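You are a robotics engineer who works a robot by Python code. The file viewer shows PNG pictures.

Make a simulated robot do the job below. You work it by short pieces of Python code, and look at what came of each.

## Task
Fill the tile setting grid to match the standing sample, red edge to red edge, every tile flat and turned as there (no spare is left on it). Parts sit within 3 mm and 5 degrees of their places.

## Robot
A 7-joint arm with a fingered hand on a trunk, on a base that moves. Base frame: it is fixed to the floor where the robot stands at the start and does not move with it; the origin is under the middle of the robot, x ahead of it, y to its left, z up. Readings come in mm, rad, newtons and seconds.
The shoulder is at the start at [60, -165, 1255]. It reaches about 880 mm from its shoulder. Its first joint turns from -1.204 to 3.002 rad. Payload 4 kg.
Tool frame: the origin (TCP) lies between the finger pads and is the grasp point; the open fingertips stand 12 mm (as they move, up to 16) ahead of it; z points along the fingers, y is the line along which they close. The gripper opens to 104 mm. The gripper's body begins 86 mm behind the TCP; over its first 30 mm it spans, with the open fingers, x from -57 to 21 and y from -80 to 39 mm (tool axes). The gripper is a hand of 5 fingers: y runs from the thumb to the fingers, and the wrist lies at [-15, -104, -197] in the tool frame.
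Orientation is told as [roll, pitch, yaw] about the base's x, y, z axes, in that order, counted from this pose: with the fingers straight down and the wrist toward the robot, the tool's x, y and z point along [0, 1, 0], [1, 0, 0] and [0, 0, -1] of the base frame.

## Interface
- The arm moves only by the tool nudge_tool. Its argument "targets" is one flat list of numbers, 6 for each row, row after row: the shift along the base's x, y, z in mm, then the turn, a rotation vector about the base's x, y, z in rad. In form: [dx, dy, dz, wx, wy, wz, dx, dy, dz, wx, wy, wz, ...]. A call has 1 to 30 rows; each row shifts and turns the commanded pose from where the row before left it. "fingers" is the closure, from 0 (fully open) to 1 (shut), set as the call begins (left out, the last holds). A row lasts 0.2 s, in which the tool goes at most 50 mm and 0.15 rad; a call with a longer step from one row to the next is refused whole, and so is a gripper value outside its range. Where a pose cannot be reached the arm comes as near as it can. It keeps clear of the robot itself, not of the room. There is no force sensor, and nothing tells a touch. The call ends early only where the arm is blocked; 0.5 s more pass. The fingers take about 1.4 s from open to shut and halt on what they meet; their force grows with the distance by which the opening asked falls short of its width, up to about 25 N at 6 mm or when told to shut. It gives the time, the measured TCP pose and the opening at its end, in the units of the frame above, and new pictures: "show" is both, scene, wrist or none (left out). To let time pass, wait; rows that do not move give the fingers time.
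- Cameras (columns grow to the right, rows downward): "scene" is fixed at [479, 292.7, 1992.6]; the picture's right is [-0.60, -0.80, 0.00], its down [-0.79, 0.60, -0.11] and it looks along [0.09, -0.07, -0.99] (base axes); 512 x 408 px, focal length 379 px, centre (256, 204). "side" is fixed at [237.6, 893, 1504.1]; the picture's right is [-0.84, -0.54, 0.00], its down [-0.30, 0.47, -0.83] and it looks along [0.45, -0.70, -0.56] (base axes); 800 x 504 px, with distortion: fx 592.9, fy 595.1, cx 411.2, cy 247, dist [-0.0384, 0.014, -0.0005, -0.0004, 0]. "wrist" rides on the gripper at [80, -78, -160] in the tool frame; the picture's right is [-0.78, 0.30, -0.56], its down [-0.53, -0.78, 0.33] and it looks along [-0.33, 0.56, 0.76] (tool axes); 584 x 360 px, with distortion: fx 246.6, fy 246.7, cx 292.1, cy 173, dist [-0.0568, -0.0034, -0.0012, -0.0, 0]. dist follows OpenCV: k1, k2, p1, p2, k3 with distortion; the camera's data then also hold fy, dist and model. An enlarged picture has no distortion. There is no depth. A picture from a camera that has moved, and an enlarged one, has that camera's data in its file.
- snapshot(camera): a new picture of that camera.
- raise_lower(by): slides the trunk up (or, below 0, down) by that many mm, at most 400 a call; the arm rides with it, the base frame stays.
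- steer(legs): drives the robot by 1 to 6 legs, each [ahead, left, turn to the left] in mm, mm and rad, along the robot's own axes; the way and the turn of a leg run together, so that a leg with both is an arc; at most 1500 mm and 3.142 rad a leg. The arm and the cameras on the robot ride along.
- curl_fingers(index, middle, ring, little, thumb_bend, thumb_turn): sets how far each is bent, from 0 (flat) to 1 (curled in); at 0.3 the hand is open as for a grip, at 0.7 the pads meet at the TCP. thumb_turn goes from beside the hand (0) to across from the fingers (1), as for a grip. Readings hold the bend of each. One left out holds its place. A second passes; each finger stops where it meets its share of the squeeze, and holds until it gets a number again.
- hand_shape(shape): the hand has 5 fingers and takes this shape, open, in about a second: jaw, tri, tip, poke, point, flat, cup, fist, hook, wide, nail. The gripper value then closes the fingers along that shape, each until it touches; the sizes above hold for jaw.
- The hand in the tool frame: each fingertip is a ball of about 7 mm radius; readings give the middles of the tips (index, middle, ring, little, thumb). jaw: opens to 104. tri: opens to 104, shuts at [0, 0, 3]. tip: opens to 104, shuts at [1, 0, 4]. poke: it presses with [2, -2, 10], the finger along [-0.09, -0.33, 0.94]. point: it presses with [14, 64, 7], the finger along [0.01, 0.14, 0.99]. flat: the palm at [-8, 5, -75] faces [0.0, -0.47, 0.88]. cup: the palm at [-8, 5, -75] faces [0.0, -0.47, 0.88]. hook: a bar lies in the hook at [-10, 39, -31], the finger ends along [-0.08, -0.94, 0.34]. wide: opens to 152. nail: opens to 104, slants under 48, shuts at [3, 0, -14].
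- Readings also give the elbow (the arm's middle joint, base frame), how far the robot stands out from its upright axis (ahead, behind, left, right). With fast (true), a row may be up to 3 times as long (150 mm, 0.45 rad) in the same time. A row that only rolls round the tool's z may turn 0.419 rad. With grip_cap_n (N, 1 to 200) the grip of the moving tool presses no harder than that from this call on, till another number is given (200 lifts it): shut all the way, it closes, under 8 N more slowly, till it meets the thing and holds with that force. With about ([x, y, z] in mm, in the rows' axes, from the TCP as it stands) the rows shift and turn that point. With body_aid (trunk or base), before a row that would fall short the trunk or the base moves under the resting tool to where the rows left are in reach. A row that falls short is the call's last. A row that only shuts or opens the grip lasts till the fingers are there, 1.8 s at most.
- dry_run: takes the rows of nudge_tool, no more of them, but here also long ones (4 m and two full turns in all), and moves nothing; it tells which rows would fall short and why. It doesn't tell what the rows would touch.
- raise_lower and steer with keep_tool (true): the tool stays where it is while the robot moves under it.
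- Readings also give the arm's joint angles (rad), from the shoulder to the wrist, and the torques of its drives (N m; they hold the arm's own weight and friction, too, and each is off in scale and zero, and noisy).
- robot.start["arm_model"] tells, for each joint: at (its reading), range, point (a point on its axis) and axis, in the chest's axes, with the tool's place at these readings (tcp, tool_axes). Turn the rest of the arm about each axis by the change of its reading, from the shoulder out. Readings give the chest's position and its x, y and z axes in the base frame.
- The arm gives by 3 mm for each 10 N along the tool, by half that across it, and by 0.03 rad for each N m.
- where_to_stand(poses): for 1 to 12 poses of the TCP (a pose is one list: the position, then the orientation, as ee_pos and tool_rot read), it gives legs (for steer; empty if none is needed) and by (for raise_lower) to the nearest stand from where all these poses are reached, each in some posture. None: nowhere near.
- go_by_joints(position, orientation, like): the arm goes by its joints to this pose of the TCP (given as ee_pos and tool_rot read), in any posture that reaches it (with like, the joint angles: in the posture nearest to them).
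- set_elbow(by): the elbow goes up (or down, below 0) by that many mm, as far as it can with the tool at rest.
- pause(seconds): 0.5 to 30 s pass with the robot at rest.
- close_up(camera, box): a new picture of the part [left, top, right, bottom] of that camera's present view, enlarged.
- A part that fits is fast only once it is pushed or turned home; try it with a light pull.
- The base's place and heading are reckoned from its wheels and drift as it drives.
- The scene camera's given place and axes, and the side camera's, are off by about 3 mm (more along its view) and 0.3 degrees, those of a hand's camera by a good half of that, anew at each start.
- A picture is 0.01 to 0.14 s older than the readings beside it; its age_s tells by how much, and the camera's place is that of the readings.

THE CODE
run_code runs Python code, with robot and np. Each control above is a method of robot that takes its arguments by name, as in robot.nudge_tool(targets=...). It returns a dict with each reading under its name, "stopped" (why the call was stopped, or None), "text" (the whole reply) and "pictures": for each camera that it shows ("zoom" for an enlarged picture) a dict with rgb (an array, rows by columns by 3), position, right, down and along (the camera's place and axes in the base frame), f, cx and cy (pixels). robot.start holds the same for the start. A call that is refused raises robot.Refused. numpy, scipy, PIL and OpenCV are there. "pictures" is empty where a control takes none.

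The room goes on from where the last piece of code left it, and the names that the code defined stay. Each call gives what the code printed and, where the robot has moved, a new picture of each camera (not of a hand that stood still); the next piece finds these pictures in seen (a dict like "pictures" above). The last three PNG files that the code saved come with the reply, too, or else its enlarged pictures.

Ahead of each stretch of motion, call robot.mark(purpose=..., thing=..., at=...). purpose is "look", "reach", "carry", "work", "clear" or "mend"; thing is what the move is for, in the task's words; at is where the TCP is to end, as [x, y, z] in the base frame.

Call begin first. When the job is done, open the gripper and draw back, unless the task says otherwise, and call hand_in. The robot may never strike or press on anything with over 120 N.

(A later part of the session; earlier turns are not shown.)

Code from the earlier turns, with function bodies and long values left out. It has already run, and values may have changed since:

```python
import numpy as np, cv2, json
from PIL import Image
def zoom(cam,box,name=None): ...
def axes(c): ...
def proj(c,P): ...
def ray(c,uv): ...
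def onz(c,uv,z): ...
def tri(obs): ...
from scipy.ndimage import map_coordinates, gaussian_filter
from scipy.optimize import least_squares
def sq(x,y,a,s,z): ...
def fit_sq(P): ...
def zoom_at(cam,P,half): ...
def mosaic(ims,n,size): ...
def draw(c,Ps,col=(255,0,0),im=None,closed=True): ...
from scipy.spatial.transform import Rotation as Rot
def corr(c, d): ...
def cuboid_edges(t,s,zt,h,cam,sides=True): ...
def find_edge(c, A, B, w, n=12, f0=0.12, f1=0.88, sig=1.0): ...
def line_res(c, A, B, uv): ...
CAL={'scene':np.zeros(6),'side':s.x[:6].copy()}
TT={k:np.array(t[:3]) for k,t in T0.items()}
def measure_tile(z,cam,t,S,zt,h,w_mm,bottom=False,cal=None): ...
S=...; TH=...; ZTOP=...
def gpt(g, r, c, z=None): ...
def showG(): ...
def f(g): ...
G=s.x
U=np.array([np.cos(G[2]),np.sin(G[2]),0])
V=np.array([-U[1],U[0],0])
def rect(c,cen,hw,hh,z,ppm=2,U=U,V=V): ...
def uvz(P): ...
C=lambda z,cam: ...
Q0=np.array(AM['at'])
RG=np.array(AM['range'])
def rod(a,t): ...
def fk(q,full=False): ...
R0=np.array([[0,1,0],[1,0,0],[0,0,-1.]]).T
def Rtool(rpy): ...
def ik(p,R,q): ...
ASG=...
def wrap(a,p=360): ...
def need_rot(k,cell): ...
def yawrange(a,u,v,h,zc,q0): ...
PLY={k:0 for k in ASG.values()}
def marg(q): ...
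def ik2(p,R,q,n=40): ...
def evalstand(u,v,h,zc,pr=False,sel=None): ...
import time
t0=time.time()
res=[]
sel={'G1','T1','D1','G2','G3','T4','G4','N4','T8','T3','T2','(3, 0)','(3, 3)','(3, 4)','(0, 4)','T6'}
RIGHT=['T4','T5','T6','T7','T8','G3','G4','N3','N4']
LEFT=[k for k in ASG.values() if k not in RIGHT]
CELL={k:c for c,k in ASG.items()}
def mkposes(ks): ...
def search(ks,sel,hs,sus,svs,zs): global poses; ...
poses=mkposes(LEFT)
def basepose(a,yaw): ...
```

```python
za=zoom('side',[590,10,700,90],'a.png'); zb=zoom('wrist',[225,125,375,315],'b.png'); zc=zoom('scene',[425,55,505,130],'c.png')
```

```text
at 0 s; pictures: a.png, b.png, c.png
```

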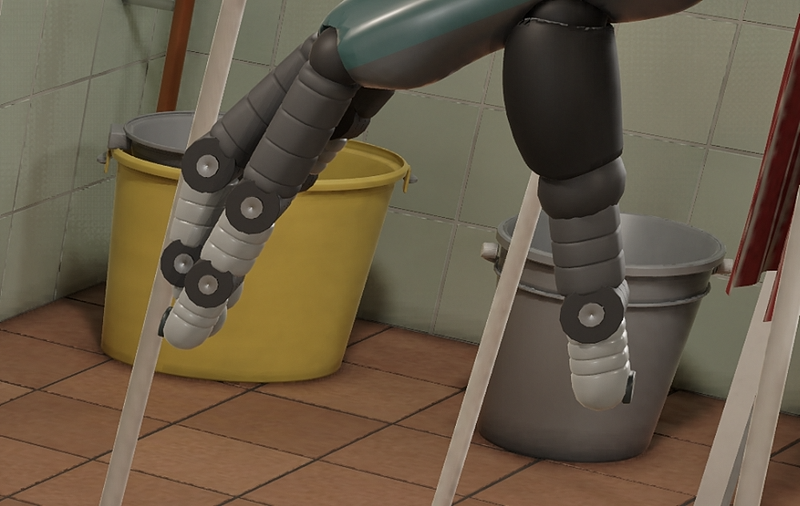

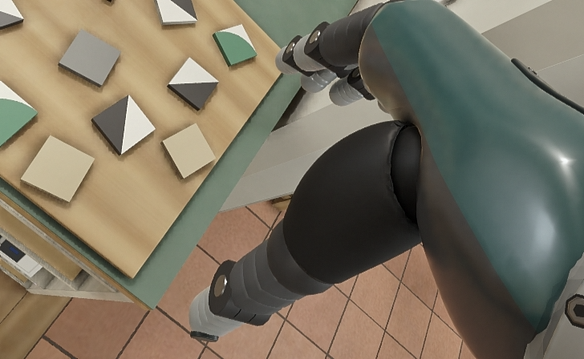

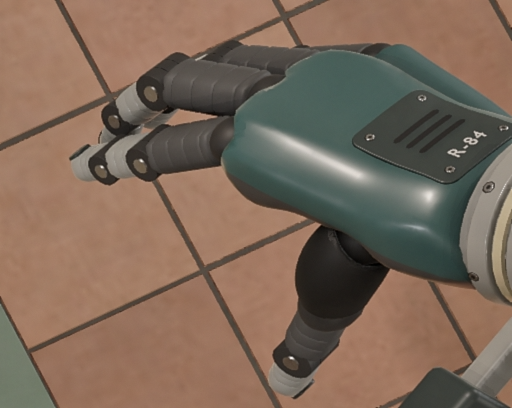

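```python
LOG=[]; last=robot.start
def keep(r):
    global last
    last=r; LOG.append({k:v for k,v in r.items() if k not in('pictures','text')}); return r
def brief(r):
    print('t',r['time'],'stop',r['stopped'],'pos',r['ee_pos'],'rot',r['tool_rot'],'w',r['width'],'q',np.round(r['joint angles'],2))
def leg_to(u,v,hdeg):
    x,y,h=last['robot x, y, heading']; P=np.r_[G[:2],0]+u*U+v*V; th=np.radians(hdeg)+G[2]-h
    d=Rot.from_euler('z',-(h+th/2)).apply([P[0]-x,P[1]-y,0])/np.sinc(th/2/np.pi)
    return [float(d[0]),float(d[1]),float(th)]
W0=zoom('wrist',[0,0,292,240]); W0r=robot.start
leg=leg_to(-592,-55,22); print(leg)
robot.mark(purpose='reach',thing='triangle tile',at=[float(TT['T6'][0]),float(TT['T6'][1]),872.])
r=keep(robot.steer(legs=[leg])); print(r['text'])
r=keep(robot.hand_shape(shape='tri')); print(r['text'])
```

```text
[132.09952874585022, 188.88791236066788, 0.16911621915188335]
time: 2.2
ee_pos: [611.6, 35.4, 1182.9]
tool_rot: [0.001, 0.002, 0.167]
width: 103.5
shape: jaw
bend: [0.3, 0.3, 0.3, 0.3, 0.3, 0.97]
fingertips: [[5.5, 58.4, 2.5], [-10.1, 58.8, 3.7], [-27.9, 58.7, 0.3], [-42.4, 57.6, -19.1], [-0.2, -58.2, 2.0]]
joint angles: [1.089, 1.141, -0.536, 2.208, -1.916, 1.756, -2.334]
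joint torques: [7.93, 5.01, 5.48, -0.33, -0.47, -0.69, -0.08]
elbow: [391.6, -230.9, 1200.9]
trunk travel left (down, up): [-750.0, 160.0]
robot x, y, heading: [112.5, 204.1, 0.169]
stands out: [539.0, 240.0, 240.0, 553.0]
chest position: [119.0, 195.9, 1256.1]
chest axes: [[0.9864, 0.1644, -0.0023], [-0.1644, 0.9864, 0.0028], [0.0027, -0.0024, 1.0]]
time: 3.1
ee_pos: [611.2, 34.6, 1183.0]
tool_rot: [0.001, 0.002, 0.165]
width: 102.0
shape: tri
bend: [0.31, 0.3, 0.93, 0.93, 0.3, 0.97]
fingertips: [[8.9, 58.2, 2.7], [-9.2, 59.7, 3.4], [-25.3, -6.8, -51.7], [-35.4, -9.1, -56.9], [-0.2, -58.2, 2.0]]
joint angles: [1.089, 1.143, -0.534, 2.208, -1.916, 1.756, -2.334]
joint torques: [8.53, 4.57, 5.07, -0.6, -0.6, -0.59, -0.05]
elbow: [392.3, -230.9, 1199.4]
trunk travel left (down, up): [-750.0, 160.0]
robot x, y, heading: [112.6, 204.5, 0.167]
stands out: [538.0, 240.0, 240.0, 553.0]
chest position: [118.7, 195.5, 1256.1]
chest axes: [[0.9864, 0.1641, -0.0018], [-0.1641, 0.9864, 0.0033], [0.0023, -0.003, 1.0]]
at 3 s; pictures: scene, wrist, side, 086_zoom.png
```

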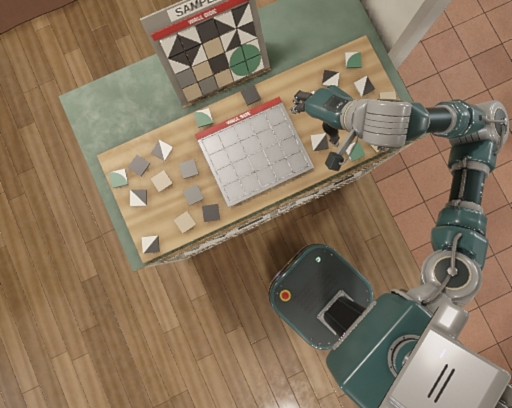

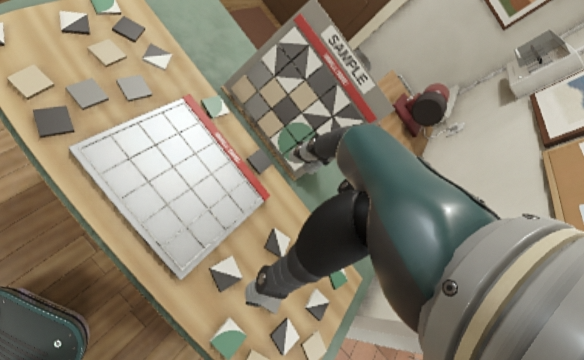

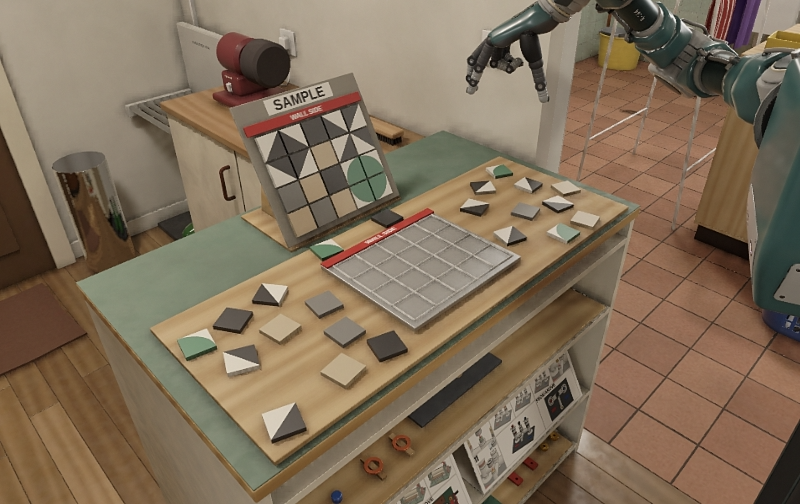

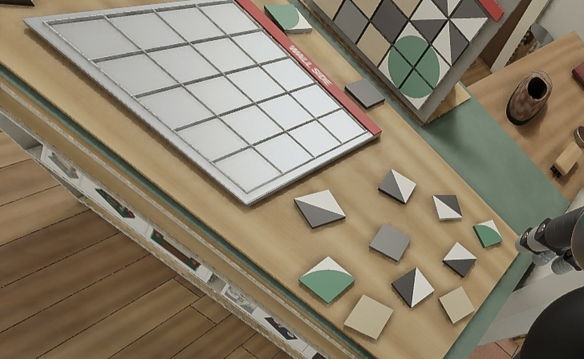

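```python
def wrist_now():
    r=robot.snapshot(camera='wrist'); return r['pictures']['wrist'], r
def wzoom(w,P,half,d=None):
    u,v=proj(w if d is None else corr(w,d),P)[0]; hw=half*584/360
    u=np.clip(u,hw,584-hw); v=np.clip(v,half,360-half)
    return zoom('wrist',[u-hw,v-half,u+hw,v+half])
ZOF={k:ZTOP for k in TT}
def loc_wrist(ks,d0=None,wins=(7,3,1.2,0.8),show='a.png',prior=(6,0.015)):
    w,r=wrist_now(); d=np.zeros(6) if d0 is None else np.array(d0); Z={}
    for k in ks:
        P=np.r_[TT[k][:2],ZOF[k]]; u,v=proj(corr(w,d),P)[0]; dist=np.linalg.norm(P-w['position'])
        if 12<u<572 and 12<v<348: Z[k]=wzoom(w,P,min(170,max(30,55*247/dist)),d)
    for wm in wins:
        O=[(k,o) for k,z in Z.items() for o in measure_tile(z,'wrist',TT[k],S,ZOF[k],TH,wm,cal=corr(z,d))]
        pre=[ray(Z[k],e['uv'])@axes(Z[k]).T for k,(tb,i,e) in O]; tops={k:sq(*TT[k],S,ZOF[k]) for k in Z}
        def f(p):
            c=corr(w,p); R=axes(c); r=[]
            for (k,(tb,i,e)),v in zip(O,pre):
                A=tops[k][i]-c['position']; B=tops[k][(i+1)%4]-c['position']; n=np.cross(A,B); n/=np.linalg.norm(n); r+=list((v@R)@n*np.linalg.norm(A)/max(0.15,wm/6))
            return np.r_[r,p[:3]/prior[0],p[3:]/prior[1]]
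        s=least_squares(f,d,x_scale=[1,1,1,.003,.003,.003],loss='cauchy'); d=s.x
    cov=np.linalg.inv(s.jac.T@s.jac)
    if show:
        ims=[]
        for k,z in Z.items():
            im=draw(corr(z,d),[sq(*TT[k],S,ZOF[k])]); cv2.putText(im,k,(5,30),0,1,(0,0,255),2); ims.append(im)
        Image.fromarray(mosaic(ims,min(4,len(ims)),(380,234))).save(show)
    c=corr(w,d)
    print('loc n',len(O),'med',round(np.median(np.abs(s.fun[:-6]))*.15,3),'p85',round(np.percentile(np.abs(s.fun[:-6]),85)*.15,3),'d',np.round(d,4),'sd',np.round(np.sqrt(np.diag(cov)),4))
    return dict(w={k:v for k,v in w.items() if k!='rgb'},d=d,c={k:v for k,v in c.items() if k!='rgb'},cov=cov,r={k:v for k,v in last.items() if k!='pictures'})
LOCS=[]
L=loc_wrist(['T3','T2','G1','D1','T1','N1','Y1','Y2','N2','D2','G2','D3','T8','G4','T7','T5'])
print(L['w'],L['c']['position']); print(robot.snapshot(camera='wrist').keys())
```

```text
loc n 50 med 0.066 p85 0.163 d [ 3.1743e+00  3.5504e+00 -1.3750e+00 -2.5000e-03 -1.3000e-03 -2.9000e-03] sd [2.495e-01 2.274e-01 1.306e-01 4.000e-04 5.000e-04 2.000e-04]
{'position': array([ 521. ,   99.4, 1343. ]), 'right': array([ 0.4188, -0.7187,  0.5551]), 'down': array([-0.6798, -0.6534, -0.3332]), 'along': array([ 0.6021, -0.2379, -0.7622]), 'f': 246.6, 'cx': 292.1, 'cy': 173.0, 'fy': 246.7, 'dist': array([-0.0568, -0.0034, -0.0012, -0.    ,  0.    ]), 'model': 'radial', 'age_s': 0.111} [ 519.08783702   95.12594064 1344.6272446 ]
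dict_keys(['stopped', 'text', 'taken', 'pictures'])
at 3 s; pictures: a.png
```

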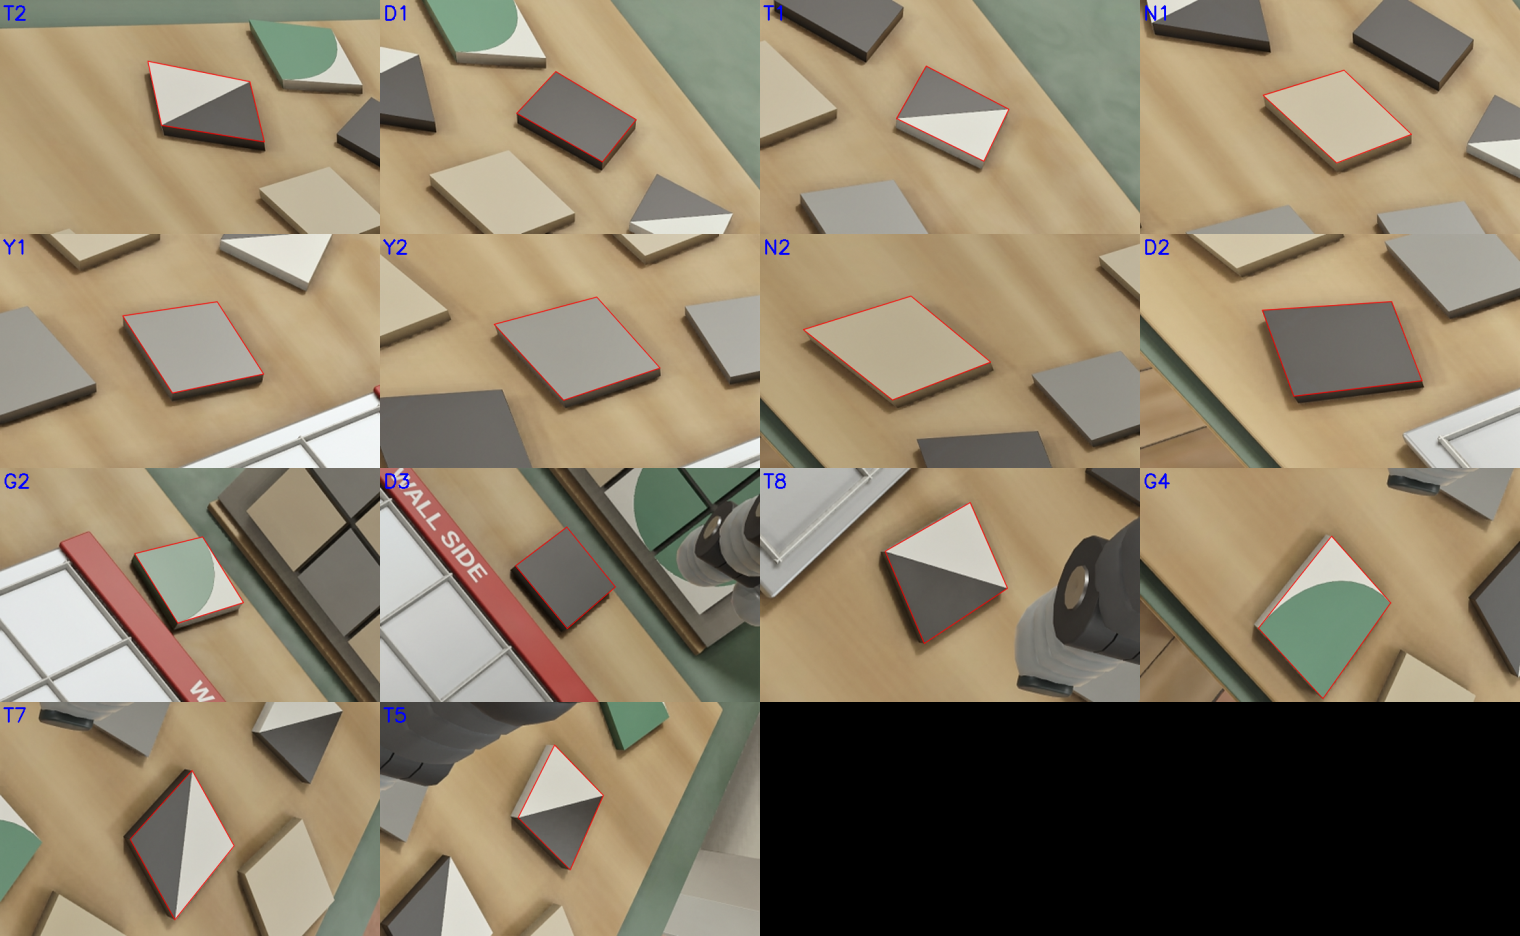

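```python
LOCS.append(L)
def cur(): return np.array(last['ee_pos'],float),Rtool(last['tool_rot'])
def path_rows(p0,Ra,p1,Rb,up=0,down=0,vmax=46,wmax=0.14,nmin=2,rot_win=(0.0,1.0)):
    # cubic Bezier that leaves straight up and arrives straight down; eased speed
    p0=np.array(p0,float); p1=np.array(p1,float); d=p1-p0
    c1=p0+(np.array([0,0,up]) if up else d/3); c2=p1+(np.array([0,0,down]) if down else -d/3)
    t=np.linspace(0,1,400)[:,None]; B=(1-t)**3*p0+3*(1-t)**2*t*c1+3*(1-t)*t*t*c2+t**3*p1
    sl=np.r_[0,np.cumsum(np.linalg.norm(np.diff(B,axis=0),axis=1))]; Ltot=max(sl[-1],1e-6)
    rv=Rot.from_matrix(Rb@Ra.T).as_rotvec()
    for n in range(nmin,31):
        w=np.minimum(1,np.minimum((np.arange(n)+.7)/2.2,(np.arange(n)[::-1]+.7)/2.2)); s=np.r_[0,np.cumsum(w)/w.sum()]
        P=np.stack([np.interp(s*Ltot,sl,B[:,k]) for k in range(3)],1) if sl[-1]>1e-6 else np.tile(p0,(n+1,1))
        a=np.clip((s-rot_win[0])/(rot_win[1]-rot_win[0]),0,1)
        rows=np.c_[np.diff(P,axis=0),np.diff(a)[:,None]*rv]
        if np.linalg.norm(rows[:,:3],axis=1).max()<=vmax and np.linalg.norm(rows[:,3:],axis=1).max()<=wmax: break
    return rows
def flat(rows): return [float(x) for x in np.array(rows).ravel()]
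def go(rows,**kw):
    r=keep(robot.nudge_tool(targets=flat(rows),**kw)); brief(r); 
    if r['stopped']: print(r['text'])
    return r
OFF=L['c']['position']-L['w']['position']
p0,Ra=cur(); p1=np.r_[TT['T6'][:2],ZTOP+32]-OFF; Rb=Rtool([0,0,TT['T6'][2]])
rows=path_rows(p0,Ra,p1,Rb,down=60)
print(len(rows)); print(robot.dry_run(targets=flat(rows))['text'])
# also try the later reaches from this stand, without moving
for k in RIGHT+['D3']:
    cell=CELL.get(k,(0,2)); rr=need_rot(k,cell) if k!='D3' else 88.9
    pa=np.r_[TT[k][:2],872]-OFF; Rk=Rtool([0,0,G[2]-np.radians(rr)]); pb=gpt(G,cell[0]+.5,cell[1]+.5,890)-OFF; Rc=Rtool([0,0,G[2]])
    tg=np.r_[p1-p0,Rot.from_matrix(Rb@Ra.T).as_rotvec(),pa-p1,Rot.from_matrix(Rk@Rb.T).as_rotvec(),pb-pa,Rot.from_matrix(Rc@Rk.T).as_rotvec()]
    print(k,robot.dry_run(targets=flat(tg))['text'].replace('\n',' | '))
```

```text
10
every row is in reach
fingertips at the last pose, as now bent (base frame): [[781.0, -93.0, 896.0], [784.0, -111.0, 895.0], [720.0, -133.0, 951.0], [719.0, -144.0, 956.0], [666.0, -113.0, 897.0]]
T4 every row is in reach | fingertips at the last pose, as now bent (base frame): [[816.0, 12.0, 886.0], [813.0, -6.0, 885.0], [745.0, -8.0, 941.0], [741.0, -18.0, 946.0], [699.0, 28.0, 887.0]]
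T5 every row is in reach | fingertips at the last pose, as now bent (base frame): [[765.0, 23.0, 886.0], [762.0, 5.0, 885.0], [694.0, 3.0, 941.0], [690.0, -7.0, 946.0], [649.0, 39.0, 887.0]]
T6 every row is in reach | fingertips at the last pose, as now bent (base frame): [[849.0, 164.0, 886.0], [846.0, 146.0, 885.0], [778.0, 145.0, 941.0], [774.0, 134.0, 946.0], [733.0, 180.0, 887.0]]
T7 every row is in reach | fingertips at the last pose, as now bent (base frame): [[827.0, 62.0, 886.0], [824.0, 45.0, 885.0], [756.0, 43.0, 941.0], [752.0, 33.0, 946.0], [710.0, 78.0, 887.0]]
T8 every row is in reach | fingertips at the last pose, as now bent (base frame): [[776.0, 73.0, 886.0], [773.0, 56.0, 885.0], [705.0, 54.0, 941.0], [701.0, 44.0, 946.0], [660.0, 89.0, 887.0]]
G3 every row is in reach | fingertips at the last pose, as now bent (base frame): [[725.0, 84.0, 886.0], [722.0, 67.0, 885.0], [654.0, 65.0, 941.0], [650.0, 55.0, 946.0], [609.0, 100.0, 887.0]]
G4 every row is in reach | fingertips at the last pose, as now bent (base frame): [[674.0, 95.0, 886.0], [672.0, 78.0, 885.0], [604.0, 76.0, 941.0], [599.0, 66.0, 946.0], [558.0, 111.0, 887.0]]
N3 every row is in reach | fingertips at the last pose, as now bent (base frame): [[787.0, 124.0, 886.0], [784.0, 106.0, 885.0], [716.0, 105.0, 941.0], [712.0, 94.0, 946.0], [671.0, 140.0, 887.0]]
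N4 every row is in reach | fingertips at the last pose, as now bent (base frame): [[685.0, 146.0, 886.0], [683.0, 128.0, 885.0], [615.0, 127.0, 941.0], [610.0, 117.0, 946.0], [569.0, 162.0, 887.0]]
D3 would fall short: row 2, 3 (row 2: the arm is stretched; short by 18.0 mm and 0.157 rad; another posture of the arm reaches the last pose; with body_aid the robot looks for a place from which the rows are in reach) | fingertips at the last pose, as now bent (base frame): [[838.0, 113.0, 886.0], [835.0, 95.0, 885.0], [767.0, 94.0, 941.0], [763.0, 83.0, 946.0], [722.0, 129.0, 887.0]]
at 3 s; pictures: scene, wrist, side
```

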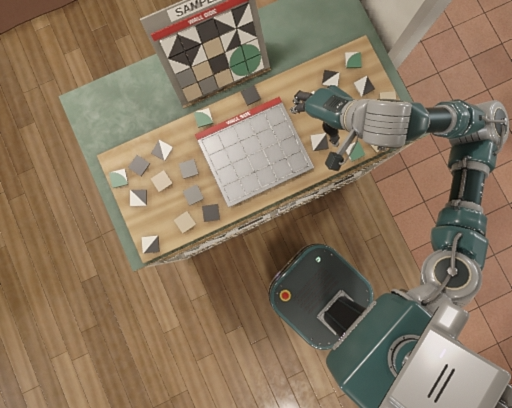

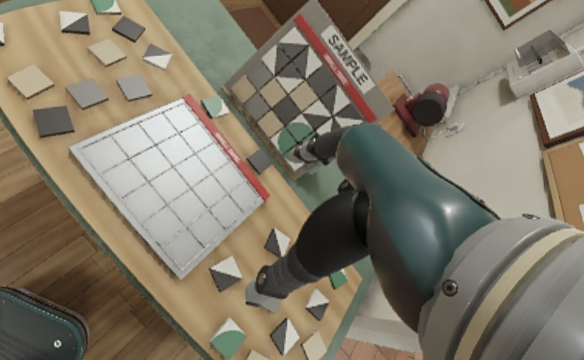

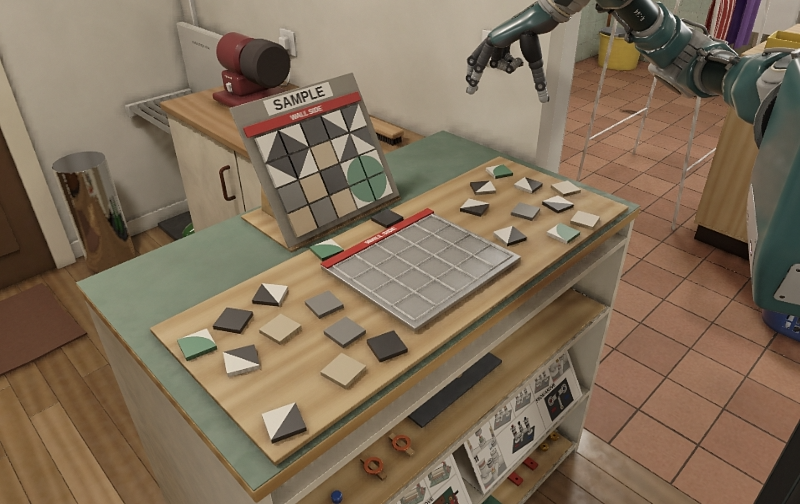

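```python
robot.mark(purpose='reach',thing='triangle tile',at=[float(p1[0]),float(p1[1]),870.])
CMD=[p1.copy(),Rb.copy()]
r=go(rows,fingers=0.42); print(r['text']); print(p1,TT['T6'][2])
L=loc_wrist(['T6','T4','T8','G3','T5','Y3','D3','G2','Y1','T1','Y2'],d0=LOCS[-1]['d']); LOCS.append(L)
print(L['c']['position']-L['w']['position'])
zs=zoom_at('side',np.r_[TT['T6'][:2],885],40); Image.fromarray(zs['rgb']).save('b.png')
```

```text
t 6.1 stop None pos [723.0, -106.1, 899.0] rot [0.005, -0.001, 0.094] w 58.5 q [ 0.5   1.22 -0.7   1.65 -2.19  0.84 -2.64]
time: 6.1
ee_pos: [723.0, -106.1, 899.0]
tool_rot: [0.005, -0.001, 0.094]
width: 58.5
shape: tri
bend: [0.47, 0.47, 0.95, 0.96, 0.49, 1.0]
fingertips: [[7.5, 37.1, 3.8], [-7.8, 37.7, 4.2], [-24.8, -6.7, -54.2], [-37.6, -7.6, -62.2], [-0.2, -37.6, 3.4]]
joint angles: [0.503, 1.223, -0.703, 1.648, -2.187, 0.836, -2.639]
joint torques: [7.84, 12.71, 6.8, 1.48, -0.22, -0.64, -0.02]
elbow: [328.5, -251.4, 1150.4]
joints allow a turn about the tool's z of: [3.316, -0.175]
trunk travel left (down, up): [-750.0, 160.0]
robot x, y, heading: [112.6, 204.4, 0.167]
stands out: [618.0, 240.0, 240.0, 555.0]
chest position: [117.5, 194.3, 1255.1]
chest axes: [[0.9864, 0.1641, -0.0018], [-0.1641, 0.9864, 0.0039], [0.0024, -0.0035, 1.0]]
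[ 725.9076322  -108.1105075   898.66230379] 0.09092433569813031
loc n 19 med 0.129 p85 0.471 d [ 5.8659e+00  5.2012e+00 -1.2577e+00 -4.1000e-03 -7.0000e-03 -3.0000e-04] sd [0.4214 0.3805 0.141  0.0014 0.0017 0.0008]
[-2.34366389 -7.17181015  2.47306503]
at 6 s; pictures: scene, wrist, side, a.png, b.png
```

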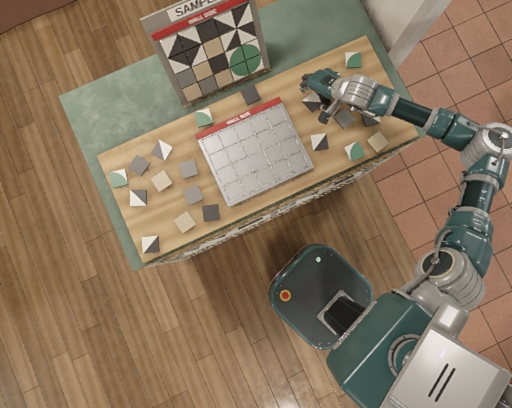

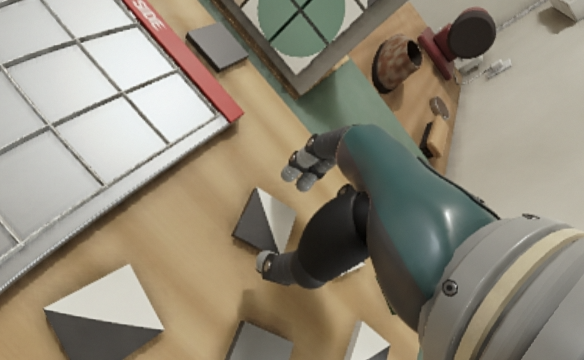

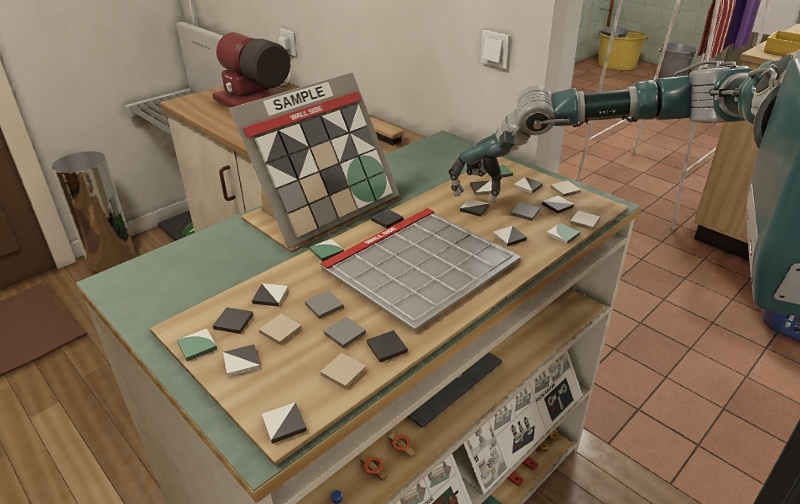

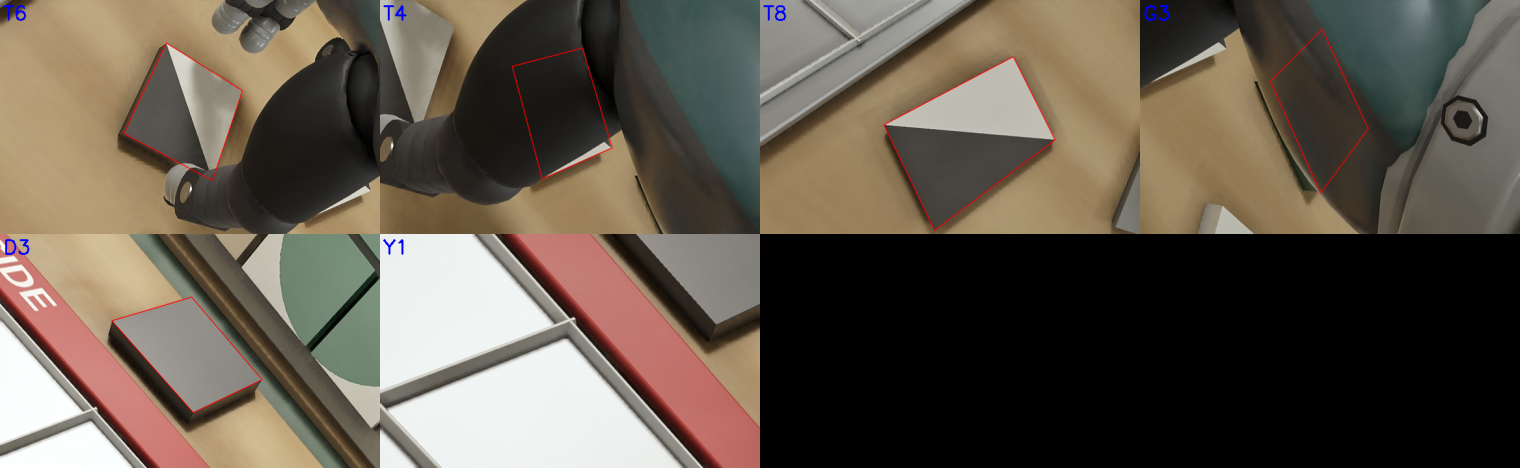

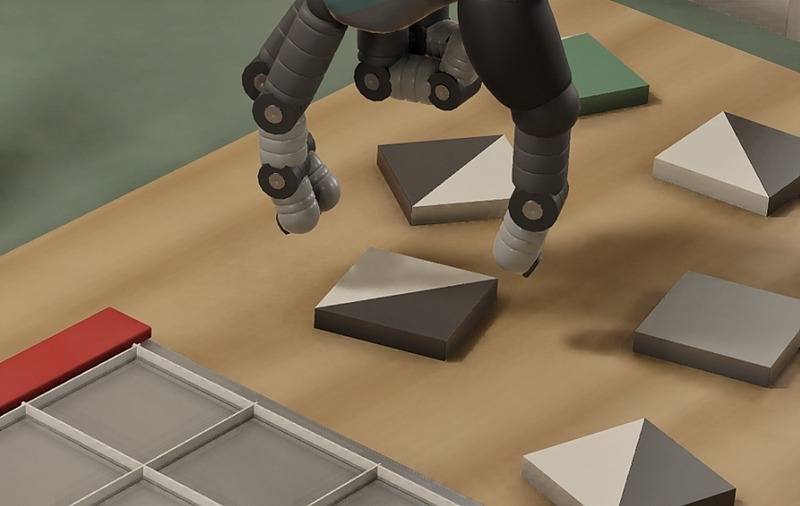

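```python
ZF=G[4]-4.0   # pocket floor
def T_of(c):
    M=np.eye(4); M[:3,:3]=axes(c).T; M[:3,3]=c['position']; return M
def T_tool(r):
    M=np.eye(4); M[:3,:3]=Rtool(r['tool_rot']); M[:3,3]=r['ee_pos']; return M
for Lx in LOCS: print(np.round(np.linalg.inv(T_tool(Lx['r']))@T_of(Lx['w']),4))
HE0=np.mean([np.linalg.inv(T_tool(Lx['r']))@T_of(Lx['w']) for Lx in LOCS],0); u_,s_,vt_=np.linalg.svd(HE0[:3,:3]); HE0[:3,:3]=u_@vt_
w,_=wrist_now()
L=loc_wrist(['T6','T8','D3'],d0=LOCS[-1]['d'],wins=(1.2,0.8),show=None)
Tt=T_of(L['c'])@np.linalg.inv(HE0)
tips=[(Tt@np.r_[f,1])[:3] for f in np.array(last['fingertips'])[[0,1,4]]]
print(np.round(Tt,3),np.round(tips,1))
def circ(c,P,r,im):
    v=P-c['position']; v/=np.linalg.norm(v); a=np.cross(v,[0,0,1.]); a/=np.linalg.norm(a); b=np.cross(v,a); t=np.linspace(0,2*np.pi,60)[:,None]
    return draw(c,[P+r*(np.cos(t)*a+np.sin(t)*b)],im=im)
ims=[];ZTIP=[]
for P,nm in (((tips[0]+tips[1])/2,'f'),(tips[2],'t')):
    zw=wzoom(w,P,25,L['d']); zs=zoom_at('side',P,18); ZTIP.append((zw,zs))
    for c in (corr(zw,L['d']),corr(zs,CAL['side'])):
        im=c['rgb'].copy()
        for Q,rr in zip(tips,(7,7,8)): circ(c,Q,rr,im)
        ims.append(im)
Image.fromarray(mosaic(ims,2,(760,474))).save('a.png')
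zg=wzoom(w,gpt(G,1,4.3),80,L['d']); c=corr(zg,L['d'])
im=draw(c,[np.array([gpt(G,r_,0),gpt(G,r_,5)]) for r_ in range(5)]+[np.array([gpt(G,0,c_),gpt(G,4,c_)]) for c_ in range(6)],closed=False)
Image.fromarray(np.hstack([cv2.resize(im,None,fx=1.3,fy=1.3),cv2.resize(zg['rgb'],None,fx=1.3,fy=1.3)])).save('b.png')
```

```text
[[  -0.7772   -0.5332   -0.3343   78.8953]
 [   0.2939   -0.7772    0.5564  -78.6512]
 [  -0.5565    0.3342    0.7607 -159.7642]
 [   0.        0.        0.        1.    ]]
[[  -0.7753   -0.5349   -0.3358   80.5796]
 [   0.2963   -0.7776    0.5545  -75.787 ]
 [  -0.5578    0.3304    0.7614 -159.575 ]
 [   0.        0.        0.        1.    ]]
loc n 12 med 0.064 p85 0.149 d [ 4.6244e+00  5.5136e+00 -1.6882e+00 -2.8000e-03 -1.2000e-03 -1.2000e-03] sd [0.6144 0.3713 0.2259 0.0013 0.0028 0.0012]
[[-9.40000e-02  9.96000e-01 -4.00000e-03  7.20374e+02]
 [ 9.96000e-01  9.40000e-02  3.00000e-03 -1.11788e+02]
 [ 3.00000e-03 -4.00000e-03 -1.00000e+00  9.00710e+02]
 [ 0.00000e+00  0.00000e+00  0.00000e+00  1.00000e+00]] [[ 756.6 -100.8  896.8]
 [ 758.6 -116.   896.3]
 [ 682.9 -115.5  897.4]]
at 6 s; pictures: a.png, b.png
```

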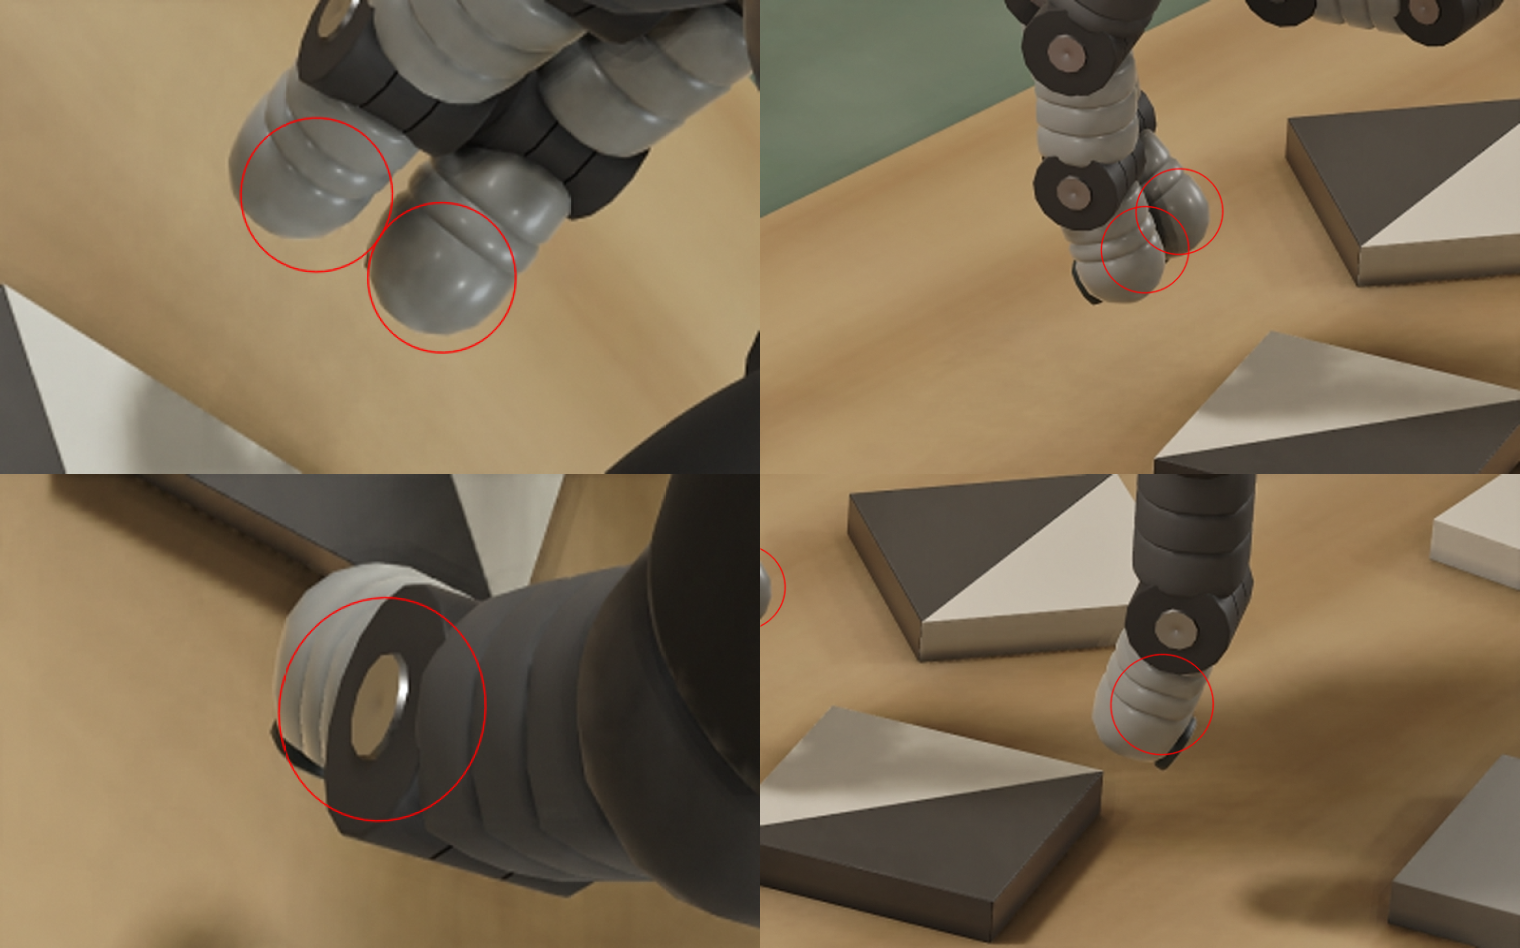

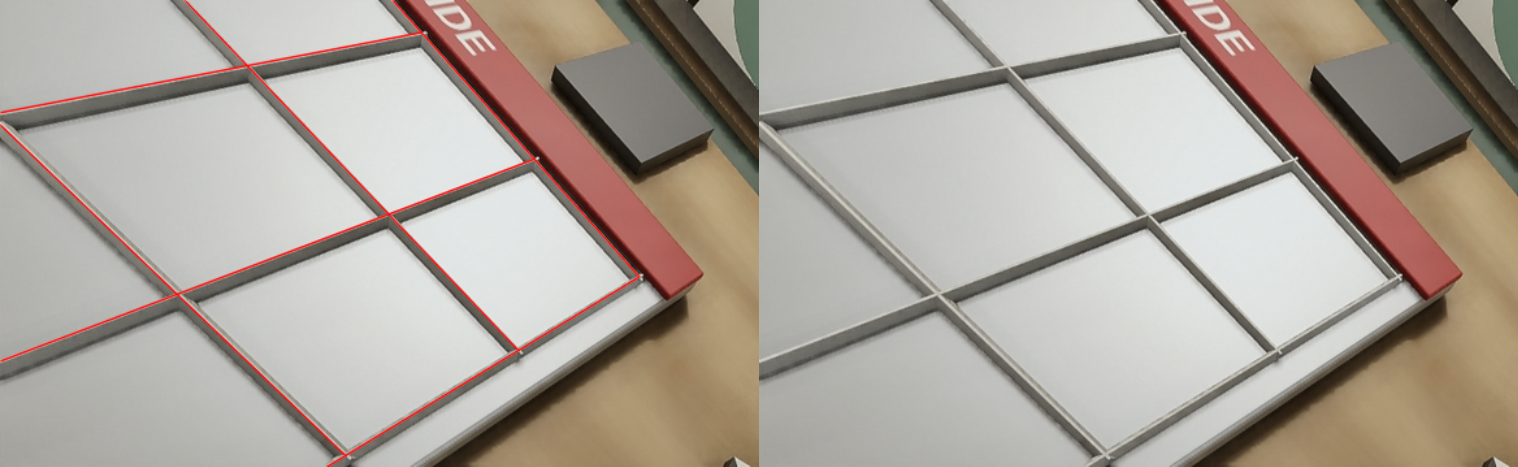

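```python
def cellpx(z,u,v,col,row): 
    h,w_=z['rgb'].shape[:2]; return np.array([(u-760*col+.5)*w_/760,(v-474*row+.5)*h/474])
def fit_ball(P,r,views):
    for win in (2.0,1.0,0.6):
        obs=[]
        for c,angs in views:
            im=gaussian_filter(c['rgb'].astype(float),(1,1,0)); v=P-c['position']; v/=np.linalg.norm(v)
            a=np.array(c['right'])-v*(v@c['right']); a/=np.linalg.norm(a); b=np.cross(v,a)
            for t in np.radians(angs):
                rr=np.linspace(r-win,r+win,41); uv=proj(c,P+rr[:,None]*(np.cos(t)*a+np.sin(t)*b))-.5
                pr=np.stack([map_coordinates(im[...,k],[uv[:,1],uv[:,0]],order=1) for k in range(3)],1)
                g=np.linalg.norm(np.gradient(pr,axis=0),axis=1)**4; obs.append((np.array(c['position']),ray(c,(g@uv)/g.sum()+.5)[0]))
        s=least_squares(lambda p:[np.linalg.norm(np.cross(p[:3]-o,d))-p[3] for o,d in obs],np.r_[P,r],loss='cauchy',f_scale=.15); P,r=s.x[:3],s.x[3]
    return P,r,np.median(np.abs(s.fun))
(zw,zs),(zw2,zs2)=ZTIP; cw,cs,cw2,cs2=corr(zw,L['d']),corr(zs,CAL['side']),corr(zw2,L['d']),corr(zs2,CAL['side'])
Pi,e=tri([(cw,cellpx(zw,300,168,0,0)),(cs,cellpx(zs,1123,262,1,0))]); print(Pi,e)
Pm,e=tri([(cw,cellpx(zw,443,262,0,0)),(cs,cellpx(zs,1168,214,1,0))]); print(Pm,e)
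Pt,e=tri([(cw2,cellpx(zw2,372,662,0,1)),(cs2,cellpx(zs2,1138,717,1,1))]); print(Pt,e)
Bi=fit_ball(Pi,6.7,[(cw,np.arange(55,190,8)),(cs,np.arange(10,110,8))]); Bm=fit_ball(Pm,6.7,[(cw,np.arange(30,170,8)),(cs,np.arange(-20,70,8))])
Bt=fit_ball(Pt,7.3,[(cw2,np.arange(170,270,8)),(cs2,np.arange(90,195,8))])
print(Bi,Bm,Bt,sep='\n'); print(np.array([Bi[0],Bm[0],Bt[0]])-np.array(tips))
print('thumb nail',tri([(cw2,cellpx(zw2,272,732,0,1)),(cs2,cellpx(zs2,1157,765,1,1))]))
zc=zoom_at('scene',Tt[:3,3],28); c=corr(zc,CAL['scene']); im=c['rgb'].copy(); ims=[]
for c in (cw,cs,cw2,cs2,c):
    im=c['rgb'].copy()
    for B in (Bi,Bm,Bt): circ(c,B[0],B[1],im)
    ims.append(im)
Image.fromarray(mosaic(ims,3,(560,380))).save('a.png')
```

```text
[759.48966579 -99.09080238 894.40075709] [0.028508854810305368, 0.028508854810035324]
[ 760.68707215 -115.95727837  895.34871364] [0.1498860347472, 0.14988603474697149]
[ 686.25216661 -114.41760751  894.59292575] [0.034715312517371824, 0.03471531251722959]
(array([759.62251755, -98.98489323, 894.35967925]), np.float64(6.642787649814997), np.float64(0.043407312025493194))
(array([ 760.81336805, -115.66150912,  895.18542426]), np.float64(6.911201700970548), np.float64(0.05479579900323861))
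(array([ 685.881494  , -113.72853396,  895.82858357]), np.float64(7.307076834743333), np.float64(0.05869229918563512))
[[ 3.03419041  1.83372783 -2.43799817]
 [ 2.18926535  0.33154038 -1.16243159]
 [ 2.93469697  1.78848897 -1.61872961]]
thumb nail (array([ 679.95935586, -111.22875685,  889.06320085]), [0.8726870784986295, 0.8726870784986648])
at 6 s; pictures: a.png
```

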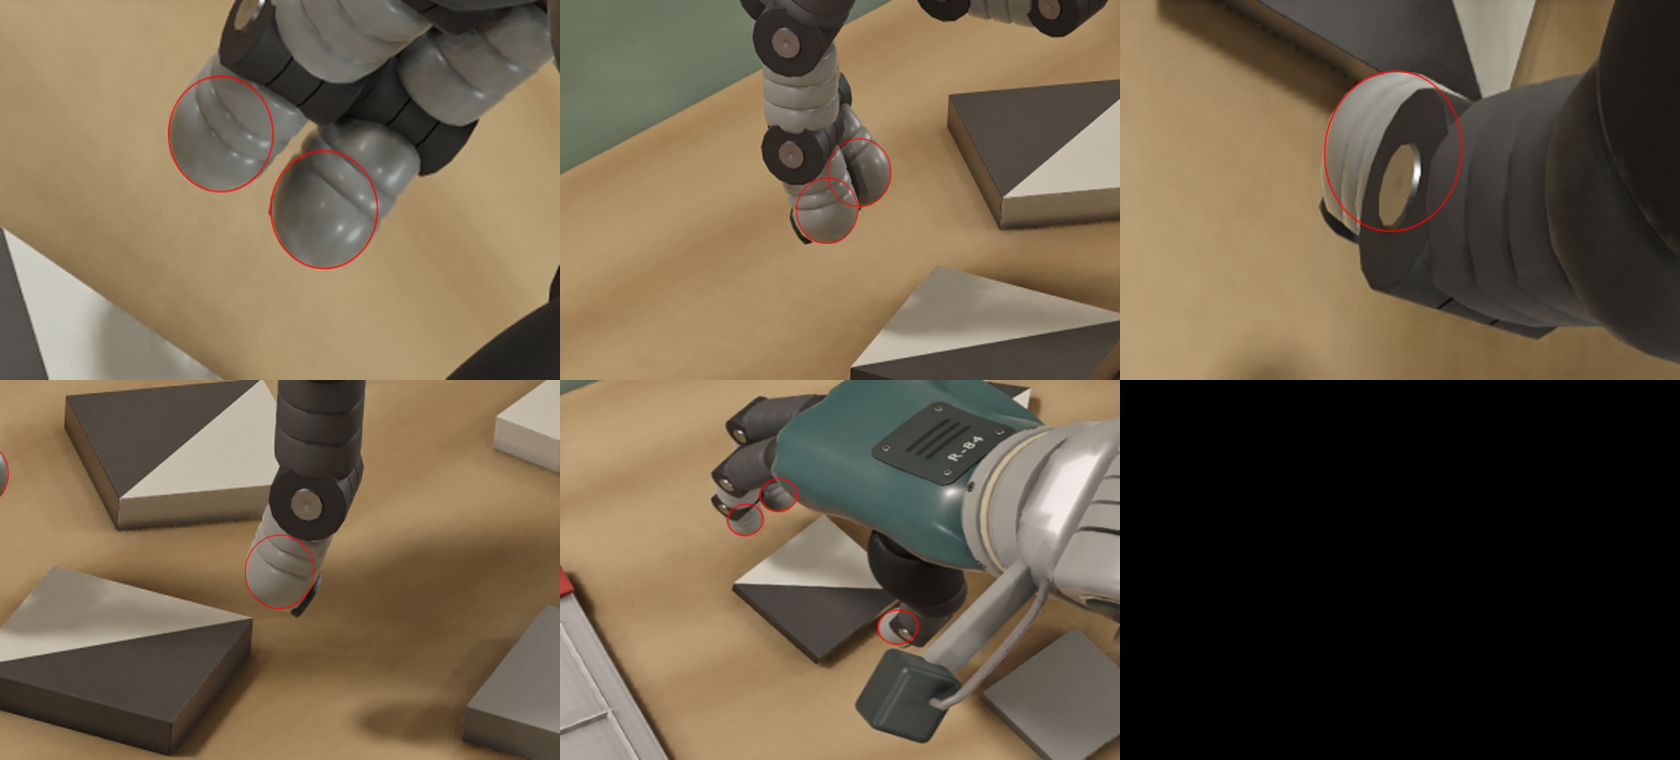

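```python
Tt2=Tt.copy(); Tt2[:3,3]+=[2.7,1.3,-1.7]; HE=np.linalg.inv(Tt2)@T_of(L['c'])
HANDPOLY=[np.array([(276,172),(284,150),(305,130),(350,120),(385,122),(420,150),(470,190),(500,210),(584,215),(584,360),(412,360),(408,320),(380,292),(368,262),(325,290),(295,292),(250,275),(250,248),(292,243),(305,212),(335,188),(322,186),(308,197),(282,188)],np.int32)]
def hand_mask(extra=None):
    m=np.zeros((360,584),np.uint8); cv2.fillPoly(m,HANDPOLY,1)
    if extra is not None: cv2.fillConvexPoly(m,cv2.convexHull(np.round(extra).astype(np.int32)),1)
    return cv2.dilate(m,np.ones((5,5),np.uint8))
def box_pts(M):
    Lc=np.array([[1,1,0],[-1,1,0],[-1,-1,0],[1,-1,0]])*S/2; top=Lc@M[:3,:3].T+M[:3,3]
    return top,top-TH*M[:3,2]
def M_tile(t,z):
    M=np.eye(4); M[:3,:3]=Rot.from_euler('z',t[2]).as_matrix(); M[:3,3]=[t[0],t[1],z]; return M
def dM(M,p):
    o=M.copy(); o[:3,3]+=p[:3]; o[:3,:3]=Rot.from_rotvec(p[3:6]).as_matrix()@M[:3,:3]; return o
HELD=None; HT=None; DW=L['d'].copy(); PLACED={}
def visible(c,P,mask):
    q=(P-c['position'])@np.array(c['along']); uv=proj(c,P); rr=np.linalg.norm(P-c['position'],axis=1)
    ok=(q/rr>0.55)&(uv[:,0]>4)&(uv[:,0]<580)&(uv[:,1]>4)&(uv[:,1]<356)
    ok[ok]=mask[uv[ok,1].astype(int),uv[ok,0].astype(int)]==0; return ok
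def longest(ok,ts):
    best=(0,0,0); i=0
    while i<len(ok):
        if ok[i]:
            j=i
            while j+1<len(ok) and ok[j+1]: j+=1
            if j-i>best[0]: best=(j-i,ts[i],ts[j])
            i=j
        i+=1
    return best[1],best[2]
def fixw(show='a.png',rng=6,maxn=9):
    # where the hand camera is among the measured tiles
    global DW
    w,_=wrist_now(); d=DW.copy(); c=corr(w,d); extra=None
    if HELD: extra=proj(c,np.vstack(box_pts(T_of(c)@HT)))
    mask=hand_mask(extra); ts=np.linspace(.08,.92,22); segs={}
    for k in TT:
        if k==HELD: continue
        top,bot,vis=cuboid_edges(TT[k],S,ZOF[k],TH,c); ss=[]
        if np.linalg.norm(top.mean(0)-c['position'])>520: continue
        for i in range(4):
            A,B=top[i],top[(i+1)%4]
            if 0<vis[i]<0.15: continue
            a,b=longest(visible(c,A+ts[:,None]*(B-A),mask),ts)
            if b-a>0.25: ss.append((i,A+a*(B-A),A+b*(B-A)))
        if len(ss)>=2: segs[k]=ss
    ks=sorted(segs,key=lambda k:np.linalg.norm(np.r_[TT[k][:2],ZOF[k]]-c['position']))
    if len(ks)>maxn: ks=ks[:maxn-3]+[ks[int(i)] for i in np.linspace(maxn-3,len(ks)-1,3)]
    im=gaussian_filter(w['rgb'].astype(float),(.8,.8,0)); gy,gx=np.gradient(im,axis=(0,1))
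    P=[];N=[]
    for k in ks:
        for i,A,B in segs[k]:
            Q=A+np.linspace(0,1,6)[:,None]*(B-A); uv=proj(c,Q); t=uv[-1]-uv[0]; t/=np.linalg.norm(t); P.append(Q); N+=[[-t[1],t[0]]]*6
    P=np.vstack(P); N=np.array(N); g=np.arange(-rng,rng+.1,1.); D=np.stack(np.meshgrid(g,g,g[np.abs(g)<=4]),-1).reshape(-1,3)
    uv=proj(c,(P[None]-D[:,None]).reshape(-1,3))-.5; Nn=np.tile(N,(len(D),1))
    gg=np.sqrt(sum((map_coordinates(gx[...,k],[uv[:,1],uv[:,0]],order=1)*Nn[:,0]+map_coordinates(gy[...,k],[uv[:,1],uv[:,0]],order=1)*Nn[:,1])**2 for k in range(3)))
    sc=np.sqrt(np.minimum(gg,25)).reshape(len(D),-1).mean(1); b=D[sc.argmax()]; d[:3]+=axes(w)@b
    Z={}
    for k in ks:
        Pk=np.r_[TT[k][:2],ZOF[k]]; uv=proj(corr(w,d),np.vstack([s_[1:] for s_ in segs[k]]).reshape(-1,3)); lo,hi=uv.min(0),uv.max(0)
        half=min(178,max(30,(hi[1]-lo[1])/2*1.3+8,((hi[0]-lo[0])/2*1.3+8)*360/584)); hw=half*584/360; u,v=(lo+hi)/2; u=np.clip(u,hw,584-hw); v=np.clip(v,half,360-half)
        Z[k]=zoom('wrist',[u-hw,v-half,u+hw,v+half]); Z[k]['_g']=gaussian_filter(Z[k]['rgb'].astype(np.float32),(1,1,0))
    for wm in (1.6,1.0,0.6):
        O=[]
        for k,z in Z.items():
            cz=corr(z,d)
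            for i,A,B in segs[k]:
                e=find_edge(cz,A,B,max(2,wm*cz['f']/((A-cz['position'])@cz['along'])),f0=0,f1=1)
                if e and e['score']>2.0 and e['rms']<0.6: O.append((A,B,ray(z,e['uv'])@axes(z).T,max(1,np.linalg.norm(A-cz['position'])/250)))
        def fw(p):
            c=corr(w,p); R=axes(c); r=[]
            for A,B,v,sg in O:
                A=A-c['position']; B=B-c['position']; n=np.cross(A,B); n/=np.linalg.norm(n); r+=list((v@R)@n*np.linalg.norm(A)/max(0.12,wm/5)/sg)
            return np.r_[r,(p[:3]-DW[:3])/4,(p[3:]-DW[3:])/0.006]
        s=least_squares(fw,d,x_scale=[1,1,1,.003,.003,.003],loss='cauchy'); d=s.x
    DW=d.copy(); c=corr(w,d); Tt=T_of(c)@np.linalg.inv(HE)
    J=s.jac; cov=np.linalg.inv(J.T@J); x=(Tt[:3,3]-c['position'])@axes(c).T
    Jt=np.c_[np.eye(3),-np.array([[0,-x[2],x[1]],[x[2],0,-x[0]],[-x[1],x[0],0]])]; Jt=axes(c).T@Jt; sd=np.sqrt(np.diag(Jt@cov@Jt.T))
    if show:
        ims=[]
        for k,z in Z.items():
            im=draw(corr(z,d),[np.array(s_[1:]) for s_ in segs[k]],closed=False); cv2.putText(im,k,(5,30),0,1,(0,0,255),2); ims.append(im)
        Image.fromarray(mosaic(ims,min(3,len(ims)),(380,234))).save(show)
    print('fix',ks,'n',len(O),'coarse',b,'med',round(np.median(np.abs(s.fun[:-6]))*.12,2),'p85',round(np.percentile(np.abs(s.fun[:-6]),85)*.12,2),'TCP',np.round(Tt[:3,3],2),'sd',np.round(sd,2),'rpy',np.round(np.degrees(Rot.from_matrix(Tt[:3,:3]@R0.T).as_euler('xyz')),2),'W-read',np.round(Tt[:3,3]-last['ee_pos'],1))
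    F=dict(w=w,d=d,c=c,T=Tt,cov=cov,q=last['joint angles'],read=np.array(last['ee_pos']),cmd=[CMD[0].copy(),CMD[1].copy()]); FIX.append({k:v for k,v in F.items() if k not in('w','c')}); return F
FIX=[]
def move(p1,Rb,fingers=None,cap=None,**kw):
    # from the commanded pose to a new commanded pose
    rows=path_rows(CMD[0],CMD[1],p1,Rb,**kw); a={}
    if fingers is not None: a['fingers']=fingers
    if cap is not None: a['grip_cap_n']=cap
    r=go(rows,**a); CMD[0]=np.array(p1,float); CMD[1]=Rb.copy(); return r
def cmd_for(F,Tgoal):
    return CMD[0]+Tgoal[:3,3]-F['T'][:3,3], Tgoal[:3,:3]@F['T'][:3,:3].T@CMD[1]
def T_goal(p,yaw,pitch=0):
    M=np.eye(4); M[:3,:3]=Rtool([0,pitch,yaw]); M[:3,3]=p; return M
F=fixw()
ZG_=871.8
p1,Rb=cmd_for(F,T_goal(np.r_[TT['T6'][:2],ZG_],TT['T6'][2])); print(p1-CMD[0])
move(p1,Rb,vmax=14)
F=fixw()
zs=zoom_at('side',np.r_[TT['T6'][:2],872],22); Image.fromarray(zs['rgb']).save('b.png')
zw=wzoom(F['w'],np.r_[TT['T6'][:2],868],62,F['d']); Image.fromarray(zw['rgb']).save('c.png'); print(last['fingertips'],last['joint torques'])
```

```text
fix ['T8', 'T6', 'Y3', 'D3', 'T5'] n 16 coarse [0. 0. 0.] med 0.05 p85 0.12 TCP [ 723.06 -110.49  898.93] sd [0.07 0.08 0.11] rpy [0.19 0.16 5.41] W-read [ 0.1 -4.4 -0.1]
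[  0.9310059   -1.89919743 -27.12677331]
t 7.0 stop None pos [726.8, -108.7, 871.7] rot [-0.001, -0.005, 0.085] w 58.5 q [ 0.48  1.19 -0.72  1.6  -2.23  0.79 -2.63]
fix ['T8', 'T6', 'T5', 'D3'] n 11 coarse [1. 2. 0.] med 0.03 p85 0.1 TCP [ 725.02 -111.95  872.88] sd [0.07 0.07 0.09] rpy [-0.09 -0.12  4.92] W-read [-1.8 -3.2  1.2]
[[7.5, 37.1, 3.8], [-7.8, 37.7, 4.2], [-24.8, -6.7, -54.2], [-37.6, -7.6, -62.2], [-0.2, -37.6, 3.4]] [8.48, 11.99, 6.42, 1.42, -0.03, -0.81, -0.08]
at 7 s; pictures: scene, wrist, side, a.png, b.png, c.png
```

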